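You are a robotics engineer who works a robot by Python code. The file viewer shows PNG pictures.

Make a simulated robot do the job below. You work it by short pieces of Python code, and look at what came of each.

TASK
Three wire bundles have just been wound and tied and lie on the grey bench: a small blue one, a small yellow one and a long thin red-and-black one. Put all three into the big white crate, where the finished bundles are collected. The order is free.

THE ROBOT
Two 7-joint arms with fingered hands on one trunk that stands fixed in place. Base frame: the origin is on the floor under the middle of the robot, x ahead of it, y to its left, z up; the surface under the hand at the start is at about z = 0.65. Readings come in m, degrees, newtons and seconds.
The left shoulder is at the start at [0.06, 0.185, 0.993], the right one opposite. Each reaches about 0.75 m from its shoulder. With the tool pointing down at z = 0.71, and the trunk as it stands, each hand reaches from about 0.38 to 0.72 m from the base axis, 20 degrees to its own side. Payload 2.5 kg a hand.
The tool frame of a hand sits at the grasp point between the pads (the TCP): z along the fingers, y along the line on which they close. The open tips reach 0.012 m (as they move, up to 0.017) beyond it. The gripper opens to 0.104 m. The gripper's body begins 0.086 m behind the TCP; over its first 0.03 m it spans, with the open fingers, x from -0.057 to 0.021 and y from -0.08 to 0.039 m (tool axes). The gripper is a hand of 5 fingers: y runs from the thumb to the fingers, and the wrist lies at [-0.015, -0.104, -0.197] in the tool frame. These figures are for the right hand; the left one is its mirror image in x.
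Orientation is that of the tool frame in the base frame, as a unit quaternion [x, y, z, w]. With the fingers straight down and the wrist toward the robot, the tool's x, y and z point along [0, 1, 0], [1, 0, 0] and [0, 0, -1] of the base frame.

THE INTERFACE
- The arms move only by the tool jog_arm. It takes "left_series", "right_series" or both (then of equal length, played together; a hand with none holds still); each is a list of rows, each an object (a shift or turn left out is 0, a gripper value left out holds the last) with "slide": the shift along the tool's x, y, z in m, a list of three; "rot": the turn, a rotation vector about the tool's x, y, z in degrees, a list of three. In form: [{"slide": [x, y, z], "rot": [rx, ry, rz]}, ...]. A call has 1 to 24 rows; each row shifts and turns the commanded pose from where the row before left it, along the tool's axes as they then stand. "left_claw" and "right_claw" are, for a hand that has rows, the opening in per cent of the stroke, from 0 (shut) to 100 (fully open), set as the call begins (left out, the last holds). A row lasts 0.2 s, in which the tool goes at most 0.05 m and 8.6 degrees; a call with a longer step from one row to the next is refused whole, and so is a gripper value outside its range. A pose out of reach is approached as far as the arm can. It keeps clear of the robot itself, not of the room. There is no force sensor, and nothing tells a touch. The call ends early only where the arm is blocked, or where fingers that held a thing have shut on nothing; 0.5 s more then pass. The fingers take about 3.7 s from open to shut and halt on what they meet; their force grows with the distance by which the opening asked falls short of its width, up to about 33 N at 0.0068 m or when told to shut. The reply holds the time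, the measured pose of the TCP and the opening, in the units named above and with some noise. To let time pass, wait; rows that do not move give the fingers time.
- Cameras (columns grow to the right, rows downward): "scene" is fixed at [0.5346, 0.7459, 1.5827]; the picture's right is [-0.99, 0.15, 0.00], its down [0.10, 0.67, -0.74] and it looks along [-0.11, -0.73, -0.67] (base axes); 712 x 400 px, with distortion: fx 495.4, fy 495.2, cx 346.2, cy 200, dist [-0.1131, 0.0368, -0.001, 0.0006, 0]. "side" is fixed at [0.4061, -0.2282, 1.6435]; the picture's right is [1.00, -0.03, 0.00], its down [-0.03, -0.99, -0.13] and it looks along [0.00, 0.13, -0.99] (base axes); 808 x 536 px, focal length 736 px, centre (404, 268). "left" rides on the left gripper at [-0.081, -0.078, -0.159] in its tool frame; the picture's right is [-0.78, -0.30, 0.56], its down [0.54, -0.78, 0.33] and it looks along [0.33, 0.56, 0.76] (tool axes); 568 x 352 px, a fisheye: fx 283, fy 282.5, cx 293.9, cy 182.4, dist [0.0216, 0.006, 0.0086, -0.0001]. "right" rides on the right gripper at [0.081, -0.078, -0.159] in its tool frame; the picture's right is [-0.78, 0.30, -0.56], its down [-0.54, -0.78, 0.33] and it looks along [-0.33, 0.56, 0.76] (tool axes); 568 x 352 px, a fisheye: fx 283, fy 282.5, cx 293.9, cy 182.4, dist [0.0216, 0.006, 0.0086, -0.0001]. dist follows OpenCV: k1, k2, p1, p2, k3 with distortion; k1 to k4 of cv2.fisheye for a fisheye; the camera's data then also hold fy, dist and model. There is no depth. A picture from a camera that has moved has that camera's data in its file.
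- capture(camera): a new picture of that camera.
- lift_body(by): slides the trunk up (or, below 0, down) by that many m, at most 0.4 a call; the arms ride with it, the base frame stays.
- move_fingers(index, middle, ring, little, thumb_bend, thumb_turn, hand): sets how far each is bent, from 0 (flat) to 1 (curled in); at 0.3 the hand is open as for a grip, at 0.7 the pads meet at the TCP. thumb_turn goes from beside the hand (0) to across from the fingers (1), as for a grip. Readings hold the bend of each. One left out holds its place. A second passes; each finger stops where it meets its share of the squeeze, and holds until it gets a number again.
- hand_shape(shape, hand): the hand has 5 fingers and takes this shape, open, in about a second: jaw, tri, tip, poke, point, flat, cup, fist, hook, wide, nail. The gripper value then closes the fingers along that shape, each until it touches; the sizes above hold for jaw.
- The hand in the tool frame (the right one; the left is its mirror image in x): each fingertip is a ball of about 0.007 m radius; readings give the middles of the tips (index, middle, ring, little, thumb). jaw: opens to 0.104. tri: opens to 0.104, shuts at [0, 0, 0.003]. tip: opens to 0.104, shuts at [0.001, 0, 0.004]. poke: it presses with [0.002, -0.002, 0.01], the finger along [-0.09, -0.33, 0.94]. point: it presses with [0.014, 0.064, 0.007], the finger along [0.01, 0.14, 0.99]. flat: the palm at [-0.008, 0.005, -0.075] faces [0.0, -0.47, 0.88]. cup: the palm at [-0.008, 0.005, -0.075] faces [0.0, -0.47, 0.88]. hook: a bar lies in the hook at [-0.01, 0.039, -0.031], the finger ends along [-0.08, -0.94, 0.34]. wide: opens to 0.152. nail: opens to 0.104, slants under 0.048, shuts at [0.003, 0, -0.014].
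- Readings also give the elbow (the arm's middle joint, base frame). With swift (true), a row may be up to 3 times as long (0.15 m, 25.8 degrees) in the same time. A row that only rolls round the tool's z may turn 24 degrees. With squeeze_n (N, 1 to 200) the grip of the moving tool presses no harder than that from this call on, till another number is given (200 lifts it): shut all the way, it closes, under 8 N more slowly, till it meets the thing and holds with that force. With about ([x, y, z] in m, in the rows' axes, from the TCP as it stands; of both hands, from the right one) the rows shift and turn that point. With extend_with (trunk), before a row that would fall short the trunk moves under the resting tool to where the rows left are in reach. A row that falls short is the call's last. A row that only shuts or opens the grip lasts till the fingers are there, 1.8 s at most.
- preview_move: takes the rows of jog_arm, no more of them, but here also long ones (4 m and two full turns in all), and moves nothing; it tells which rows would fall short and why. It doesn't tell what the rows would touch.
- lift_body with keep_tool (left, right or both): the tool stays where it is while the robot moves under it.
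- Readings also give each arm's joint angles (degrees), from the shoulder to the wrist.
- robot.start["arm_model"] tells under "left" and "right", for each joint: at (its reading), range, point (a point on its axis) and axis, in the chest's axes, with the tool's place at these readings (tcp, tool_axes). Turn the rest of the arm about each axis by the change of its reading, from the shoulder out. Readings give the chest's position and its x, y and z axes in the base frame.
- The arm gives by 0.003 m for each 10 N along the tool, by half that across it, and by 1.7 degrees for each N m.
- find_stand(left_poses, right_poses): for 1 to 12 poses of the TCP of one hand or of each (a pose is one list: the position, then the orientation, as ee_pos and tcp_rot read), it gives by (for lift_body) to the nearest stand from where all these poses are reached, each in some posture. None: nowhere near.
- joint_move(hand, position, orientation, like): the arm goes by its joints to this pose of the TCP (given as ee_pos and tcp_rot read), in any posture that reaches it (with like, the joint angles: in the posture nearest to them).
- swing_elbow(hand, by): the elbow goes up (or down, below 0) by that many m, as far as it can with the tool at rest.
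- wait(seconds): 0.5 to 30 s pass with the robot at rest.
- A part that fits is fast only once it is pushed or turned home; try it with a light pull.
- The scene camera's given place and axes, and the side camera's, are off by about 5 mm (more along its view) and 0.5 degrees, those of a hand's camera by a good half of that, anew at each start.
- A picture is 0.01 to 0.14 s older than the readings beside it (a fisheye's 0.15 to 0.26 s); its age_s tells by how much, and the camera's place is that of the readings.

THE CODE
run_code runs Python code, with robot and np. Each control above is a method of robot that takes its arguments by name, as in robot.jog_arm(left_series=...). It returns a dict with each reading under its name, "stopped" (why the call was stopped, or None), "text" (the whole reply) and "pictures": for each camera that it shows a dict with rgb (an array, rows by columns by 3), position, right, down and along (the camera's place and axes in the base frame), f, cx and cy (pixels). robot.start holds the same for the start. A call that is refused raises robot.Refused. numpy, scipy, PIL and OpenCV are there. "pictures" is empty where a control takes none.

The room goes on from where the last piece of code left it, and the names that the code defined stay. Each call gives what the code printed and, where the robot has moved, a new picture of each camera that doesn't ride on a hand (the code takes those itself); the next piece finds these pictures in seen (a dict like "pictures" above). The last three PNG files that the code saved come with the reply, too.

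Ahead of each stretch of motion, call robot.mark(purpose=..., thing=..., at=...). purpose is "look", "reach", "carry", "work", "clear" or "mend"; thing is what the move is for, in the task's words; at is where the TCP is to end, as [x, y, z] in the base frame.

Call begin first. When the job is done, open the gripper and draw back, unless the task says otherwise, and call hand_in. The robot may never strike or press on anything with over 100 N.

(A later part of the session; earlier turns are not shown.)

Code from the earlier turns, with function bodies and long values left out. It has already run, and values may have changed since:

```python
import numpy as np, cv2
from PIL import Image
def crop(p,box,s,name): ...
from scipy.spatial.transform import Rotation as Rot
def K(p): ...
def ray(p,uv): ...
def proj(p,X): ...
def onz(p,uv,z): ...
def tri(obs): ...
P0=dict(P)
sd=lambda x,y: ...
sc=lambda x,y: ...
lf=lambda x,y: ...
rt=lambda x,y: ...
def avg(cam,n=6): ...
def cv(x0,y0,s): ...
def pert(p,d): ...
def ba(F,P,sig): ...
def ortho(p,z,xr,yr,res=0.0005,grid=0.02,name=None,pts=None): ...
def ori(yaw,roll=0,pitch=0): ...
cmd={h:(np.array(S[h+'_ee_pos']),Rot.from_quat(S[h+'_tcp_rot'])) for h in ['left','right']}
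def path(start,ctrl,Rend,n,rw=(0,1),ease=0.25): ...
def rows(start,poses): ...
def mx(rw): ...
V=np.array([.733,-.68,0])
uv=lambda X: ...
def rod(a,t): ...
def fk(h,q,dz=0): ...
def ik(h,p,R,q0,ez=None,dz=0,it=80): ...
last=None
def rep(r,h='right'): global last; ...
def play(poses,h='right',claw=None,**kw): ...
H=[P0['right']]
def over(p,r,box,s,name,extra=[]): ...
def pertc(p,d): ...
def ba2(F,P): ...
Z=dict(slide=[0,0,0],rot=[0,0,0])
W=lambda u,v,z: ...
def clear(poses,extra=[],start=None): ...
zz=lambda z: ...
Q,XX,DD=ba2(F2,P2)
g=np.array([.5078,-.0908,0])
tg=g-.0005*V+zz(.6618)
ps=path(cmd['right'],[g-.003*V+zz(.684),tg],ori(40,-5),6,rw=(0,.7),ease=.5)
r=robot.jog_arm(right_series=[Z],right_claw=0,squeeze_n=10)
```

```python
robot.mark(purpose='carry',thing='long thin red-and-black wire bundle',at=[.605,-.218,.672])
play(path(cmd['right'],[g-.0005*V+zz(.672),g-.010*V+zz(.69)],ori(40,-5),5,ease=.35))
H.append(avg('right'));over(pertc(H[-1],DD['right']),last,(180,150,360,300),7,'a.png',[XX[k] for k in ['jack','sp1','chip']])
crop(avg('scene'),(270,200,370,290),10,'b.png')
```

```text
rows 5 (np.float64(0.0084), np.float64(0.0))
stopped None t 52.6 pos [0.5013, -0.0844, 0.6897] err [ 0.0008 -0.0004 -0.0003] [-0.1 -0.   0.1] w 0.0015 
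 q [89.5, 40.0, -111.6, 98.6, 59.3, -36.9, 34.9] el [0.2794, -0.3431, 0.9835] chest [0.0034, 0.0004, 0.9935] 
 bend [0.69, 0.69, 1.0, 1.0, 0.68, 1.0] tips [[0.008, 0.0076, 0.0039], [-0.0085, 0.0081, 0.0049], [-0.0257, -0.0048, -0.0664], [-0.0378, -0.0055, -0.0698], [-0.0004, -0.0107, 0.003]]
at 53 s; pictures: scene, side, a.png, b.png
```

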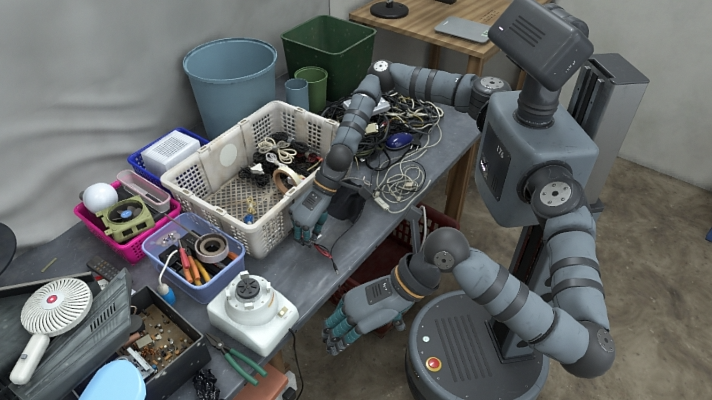

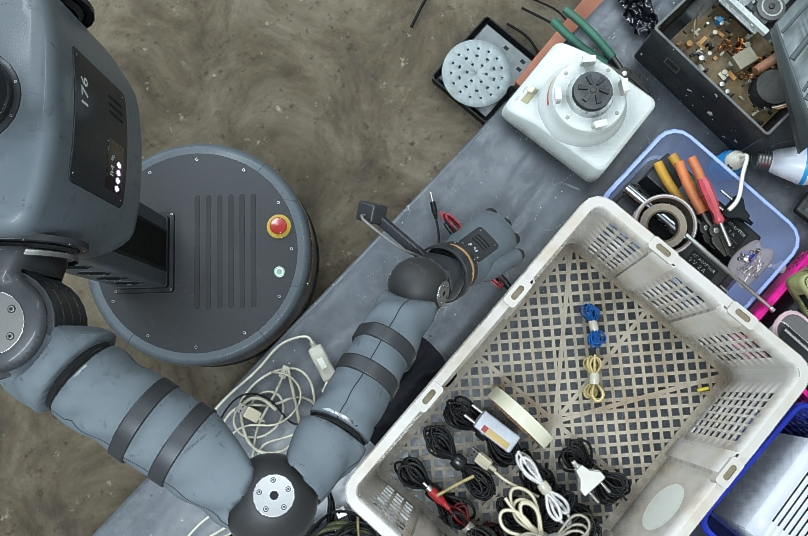

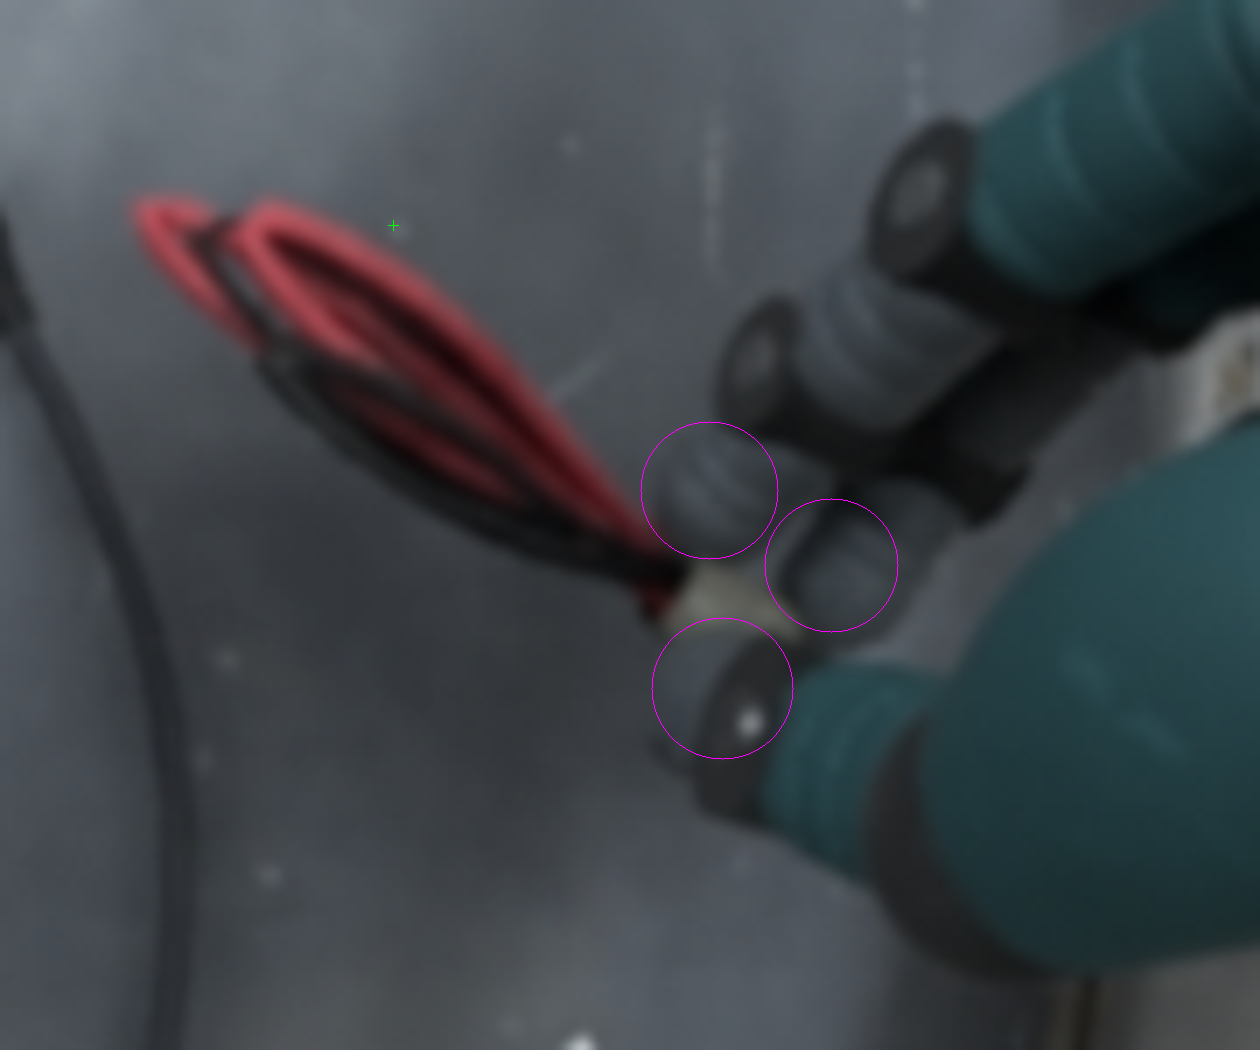

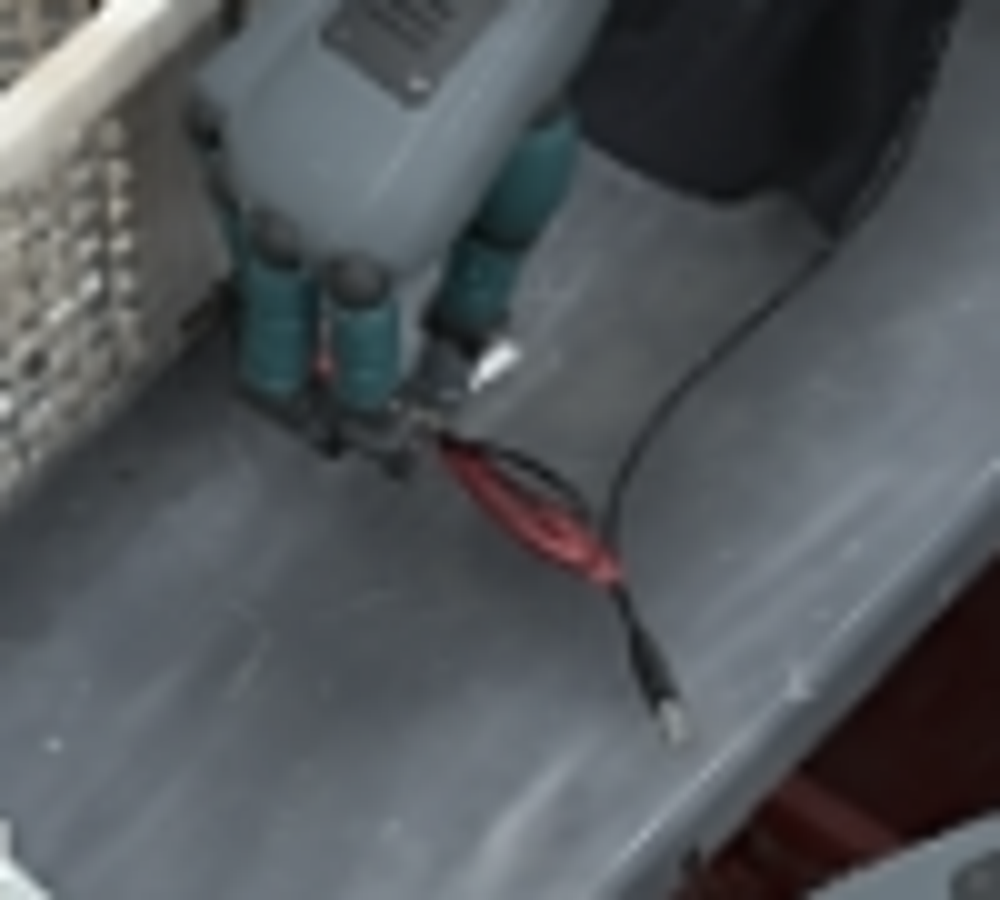

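```python
longb=[(x,0,.005-x*.087,.009) for x in np.linspace(-.066,.066,9)]
best=None
for x,y,yaw in [(.607,-.217,15),(.607,-.217,20),(.61,-.22,13),(.612,-.215,15)]:
    tg=np.array([x,y,.674])
    ps=path(cmd['right'],[g-.04*V+zz(.76),g-.045*V+zz(.865),(x+.005,y-.005,.87),(x+.005,y-.005,.78),tg],ori(yaw,0),24,rw=(.15,.72))
    c=clear(ps,longb);c=clear(ps[3:],longb,ps[2]);print(tg,yaw,tg+ori(yaw).apply([-.07,0,0]))
    if best is None or c>best[0]+.001:best=(c,ps,tg)
c,ps,tg=best
if c>.01:
    robot.mark(purpose='carry',thing='long thin red-and-black wire bundle',at=[float(x) for x in tg])
    play(ps)
    H.append(avg('right'));crop(H[-1],(0,0,568,352),2.5,'a.png')
```

```text
clearance crate/tape [(0.008, 0, 13), (0.018, 23, 6)]
clearance crate/tape [(0.008, 20, 21), (0.018, 20, 6)]
[ 0.607 -0.217  0.674] 15 [ 0.62511733 -0.28461481  0.674     ]
clearance crate/tape [(0.006, 23, 21), (0.017, 23, 6)]
clearance crate/tape [(0.006, 20, 21), (0.017, 20, 6)]
[ 0.607 -0.217  0.674] 20 [ 0.63094141 -0.28277848  0.674     ]
clearance crate/tape [(0.008, 0, 13), (0.017, 23, 6)]
clearance crate/tape [(0.014, 20, 21), (0.017, 20, 6)]
[ 0.61  -0.22   0.674] 13 [ 0.62574657 -0.2882059   0.674     ]
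clearance crate/tape [(0.008, 0, 13), (0.02, 23, 6)]
clearance crate/tape [(0.011, 20, 21), (0.02, 20, 6)]
[ 0.612 -0.215  0.674] 15 [ 0.63011733 -0.28261481  0.674     ]
rows 24 (np.float64(0.0274), np.float64(3.05))
stopped None t 57.9 pos [0.6104, -0.2205, 0.6731] err [ 0.0004 -0.0005 -0.0009] [-0.1 -0.3 -0.2] w 0.0016 
 q [83.5, 38.3, -106.6, 62.3, 83.0, -33.2, 18.5] el [0.2812, -0.3379, 0.9615] chest [0.003, 0.001, 0.9921] 
 bend [0.69, 0.69, 1.0, 1.0, 0.68, 1.0] tips [[0.008, 0.0076, 0.0039], [-0.0084, 0.0076, 0.0048], [-0.0257, -0.0048, -0.0664], [-0.0378, -0.0055, -0.0698], [-0.0004, -0.0107, 0.003]]
at 58 s; pictures: scene, side, a.png
```

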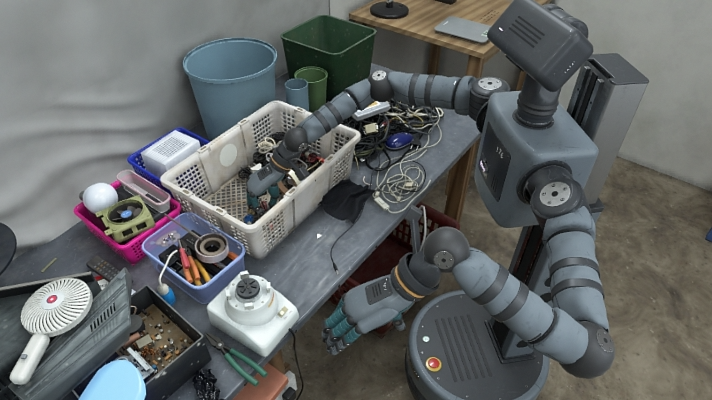

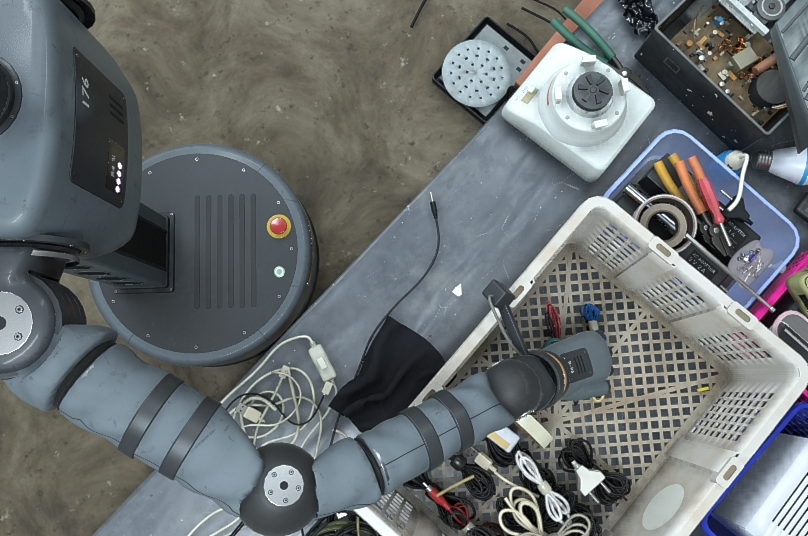

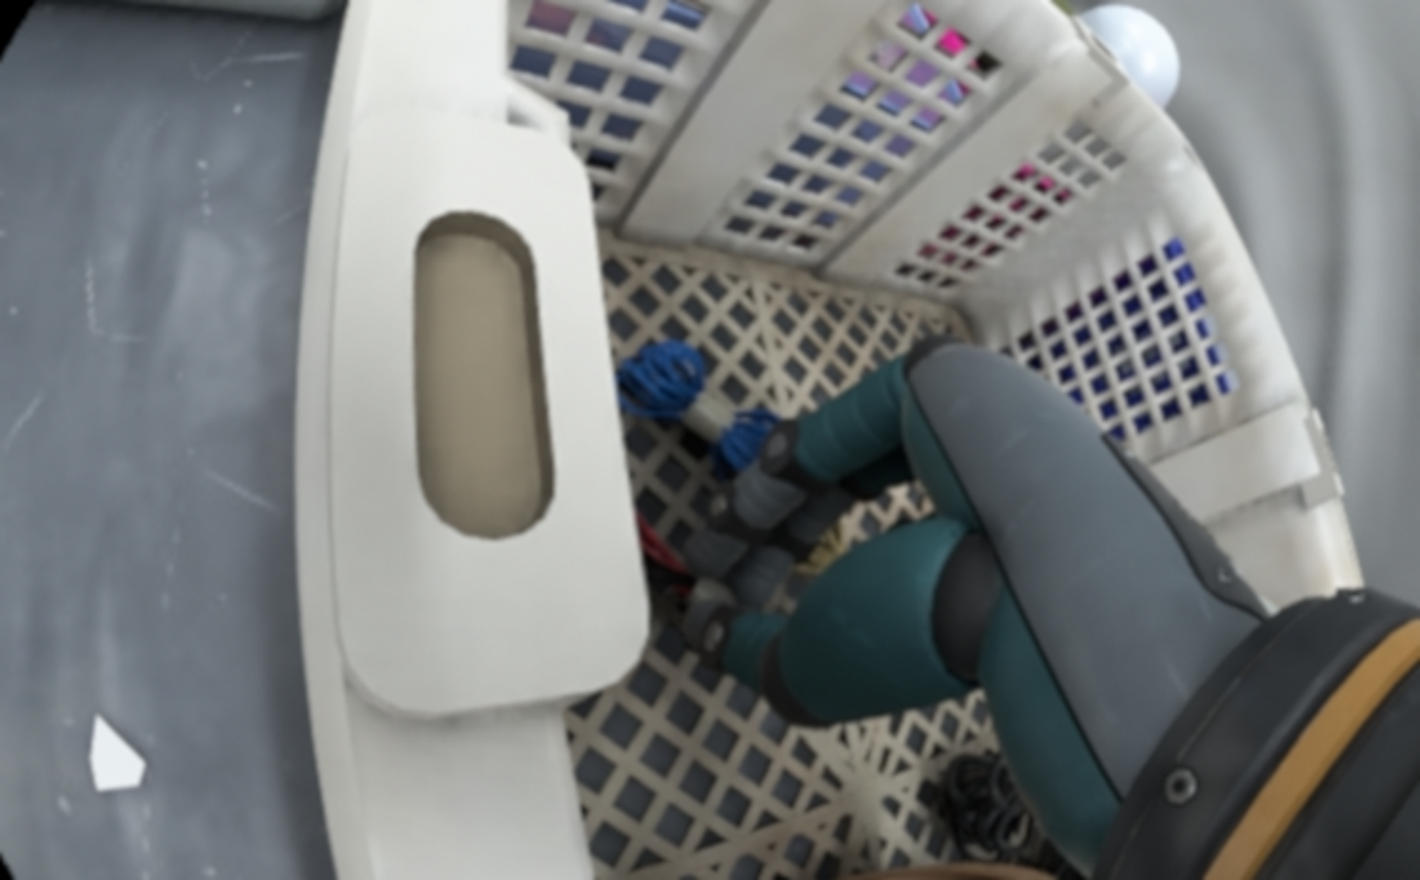

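```python
tg=(.46,-.25,.94)
ps=path(cmd['right'],[(.612,-.22,.80),(.60,-.222,.925),tg],ori(5),14,rw=(.45,1),ease=.25)
if clear(ps,[(0,-.06,0,.012)])>.008:
    robot.mark(purpose='clear',thing='long thin red-and-black wire bundle',at=list(tg))
    r=robot.jog_arm(right_series=[Z],right_claw=16);rep(r)
    play(ps,claw=100)
E={c:avg(c) for c in ['side','scene','right']}
crop(E['side'],(420,240,700,520),4,'a.png');crop(E['right'],(0,0,568,352),2.5,'b.png')
d=np.abs(E['side']['rgb'].astype(int)-P0['side']['rgb']).max(2);d2=np.abs(E['scene']['rgb'].astype(int)-P0['scene']['rgb']).max(2)
Image.fromarray(np.clip(np.vstack([d,np.pad(d2,((0,0),(0,96)))])*3,0,255).astype(np.uint8)).save('c.png')
```

```text
clearance crate/tape [(0.018, 0, 12), (0.017, 0, 13)]
stopped None t 59.4 pos [0.6104, -0.2203, 0.6733] err [ 0.0004 -0.0003 -0.0007] [-0.1 -0.3 -0.2] w 0.016 
 q [83.5, 38.3, -106.5, 62.3, 83.0, -33.2, 18.4] el [0.2812, -0.3379, 0.9615] chest [0.003, 0.001, 0.9921] 
 bend [0.63, 0.63, 0.97, 0.98, 0.64, 1.0] tips [[0.0087, 0.0158, 0.0044], [-0.0083, 0.0155, 0.0041], [-0.0255, -0.0074, -0.0583], [-0.0357, -0.0094, -0.0642], [-0.0003, -0.0165, 0.0021]]
rows 14 (np.float64(0.0321), np.float64(1.57))
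stopped None t 62.6 pos [0.4602, -0.2505, 0.9392] err [ 0.0002 -0.0005 -0.0008] [-0.1 -0.1 -0.1] w 0.0987 
 q [125.7, 67.3, -101.5, 108.5, 87.7, -75.9, 37.1] el [0.1602, -0.4277, 1.0601] chest [0.0027, 0.0006, 0.9922] 
 bend [0.3, 0.3, 0.95, 0.96, 0.34, 0.97] tips [[0.0094, 0.0577, 0.0027], [-0.0081, 0.0584, 0.0046], [-0.0244, -0.0073, -0.0556], [-0.037, -0.0072, -0.0617], [0.0008, -0.0596, 0.0019]]
at 63 s; pictures: scene, side, a.png, b.png, c.png
```

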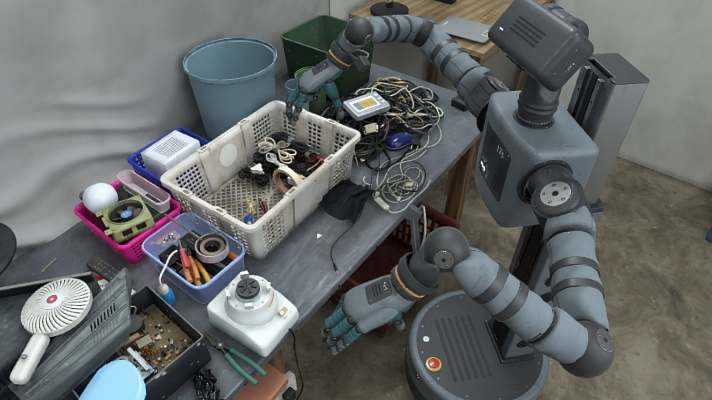

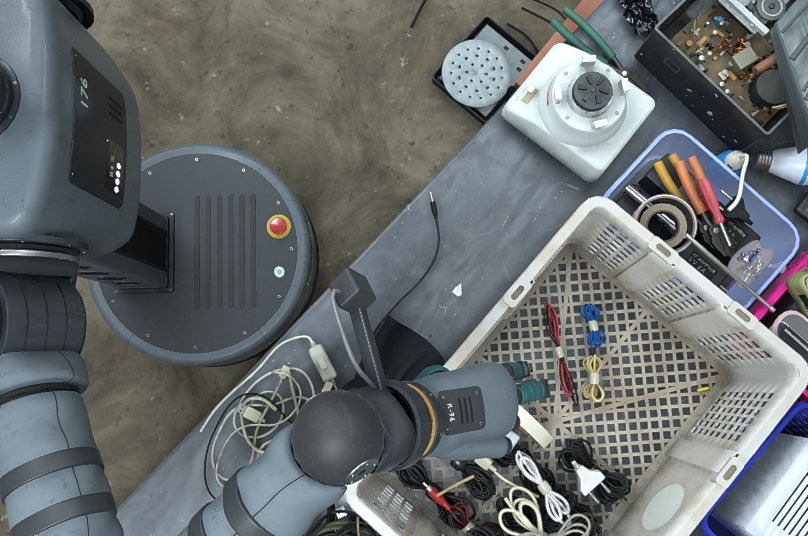

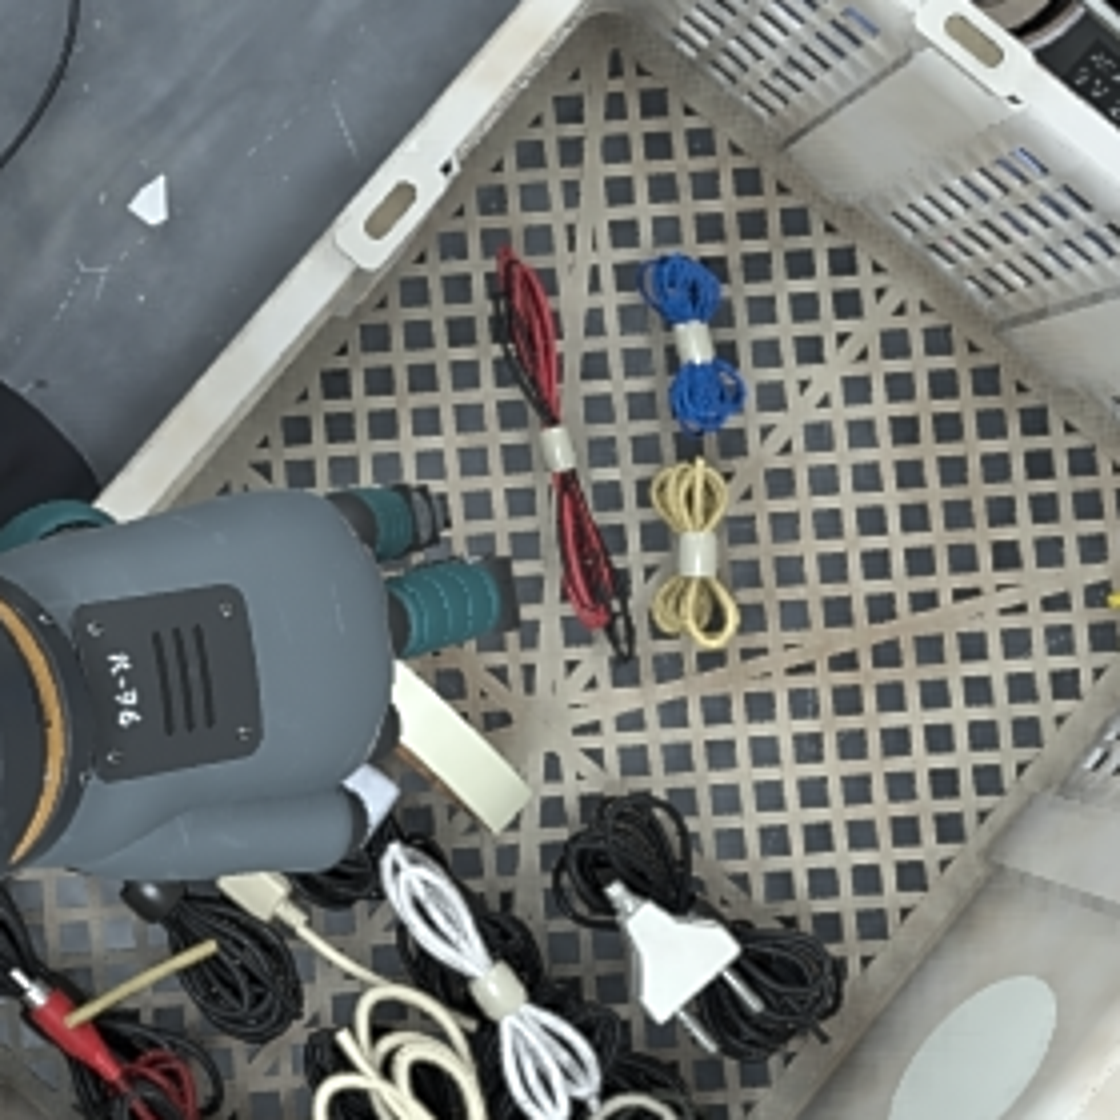

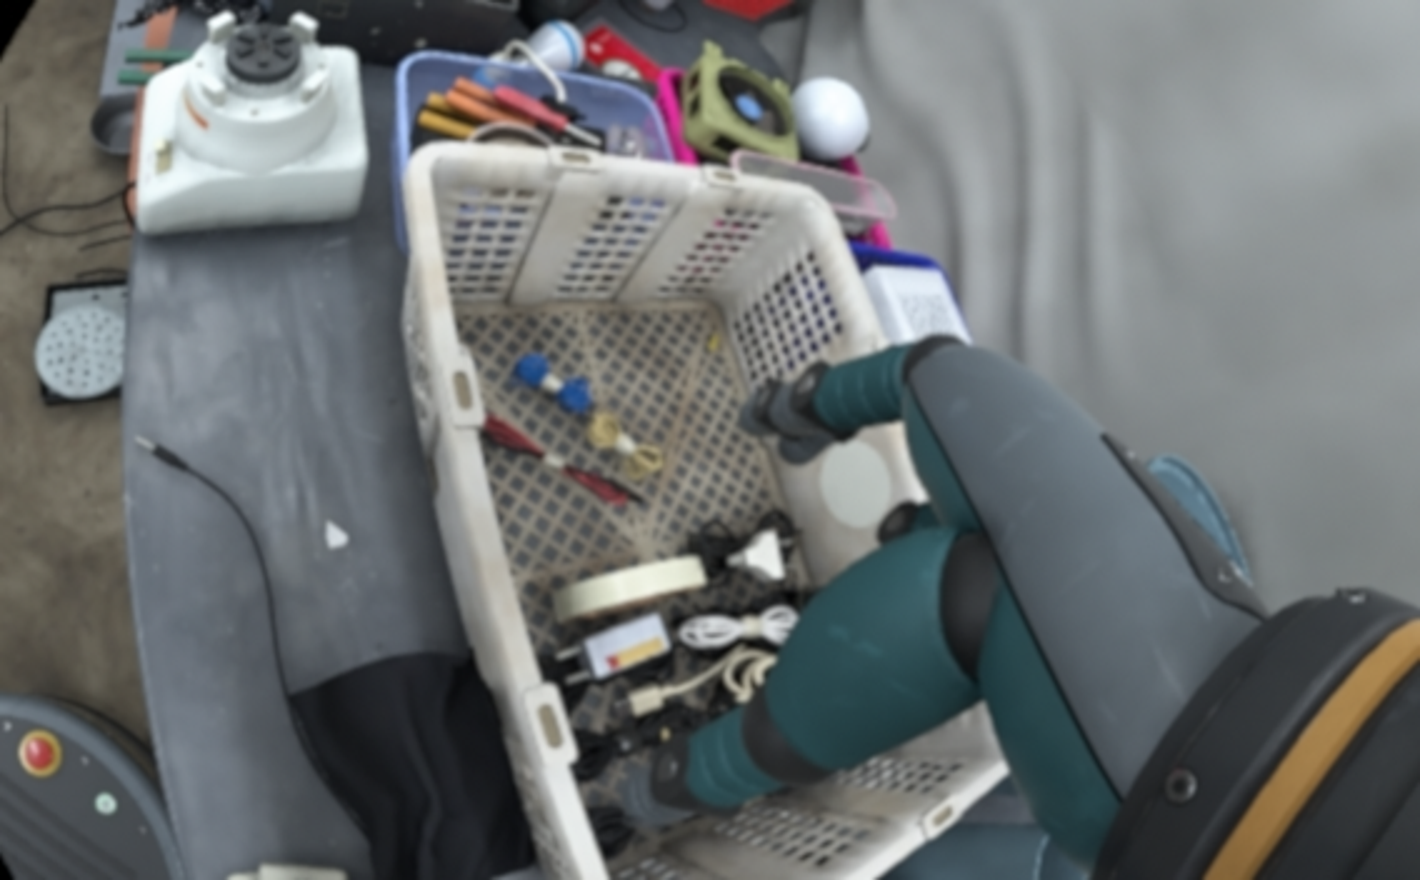

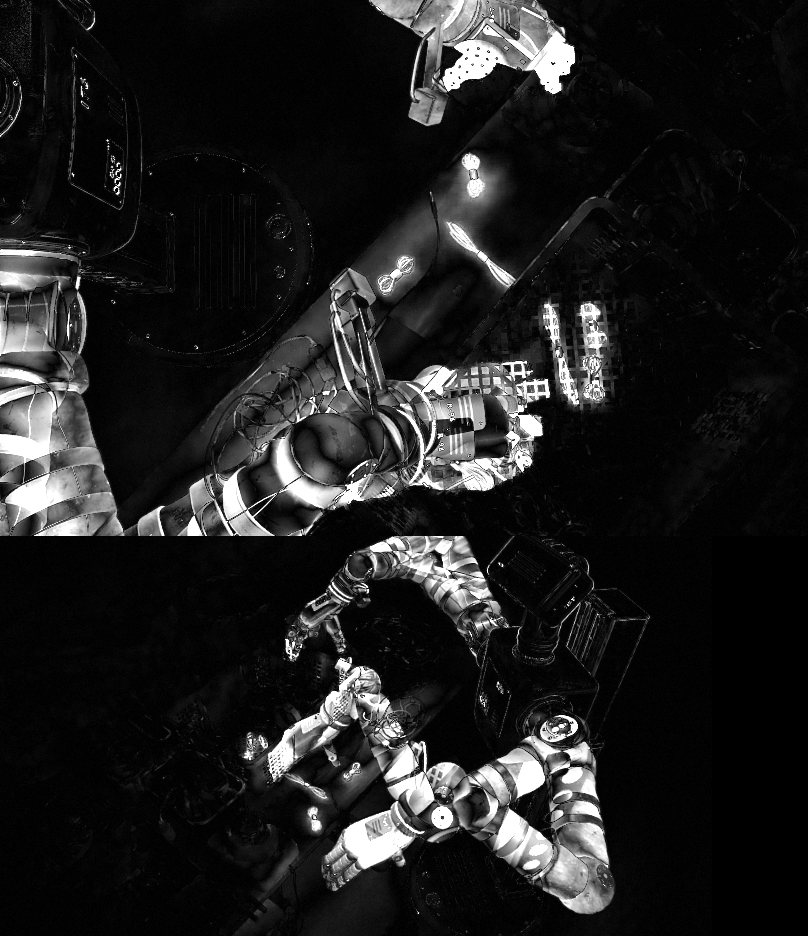

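Request:
hand_in()

```text
Handed in.
```

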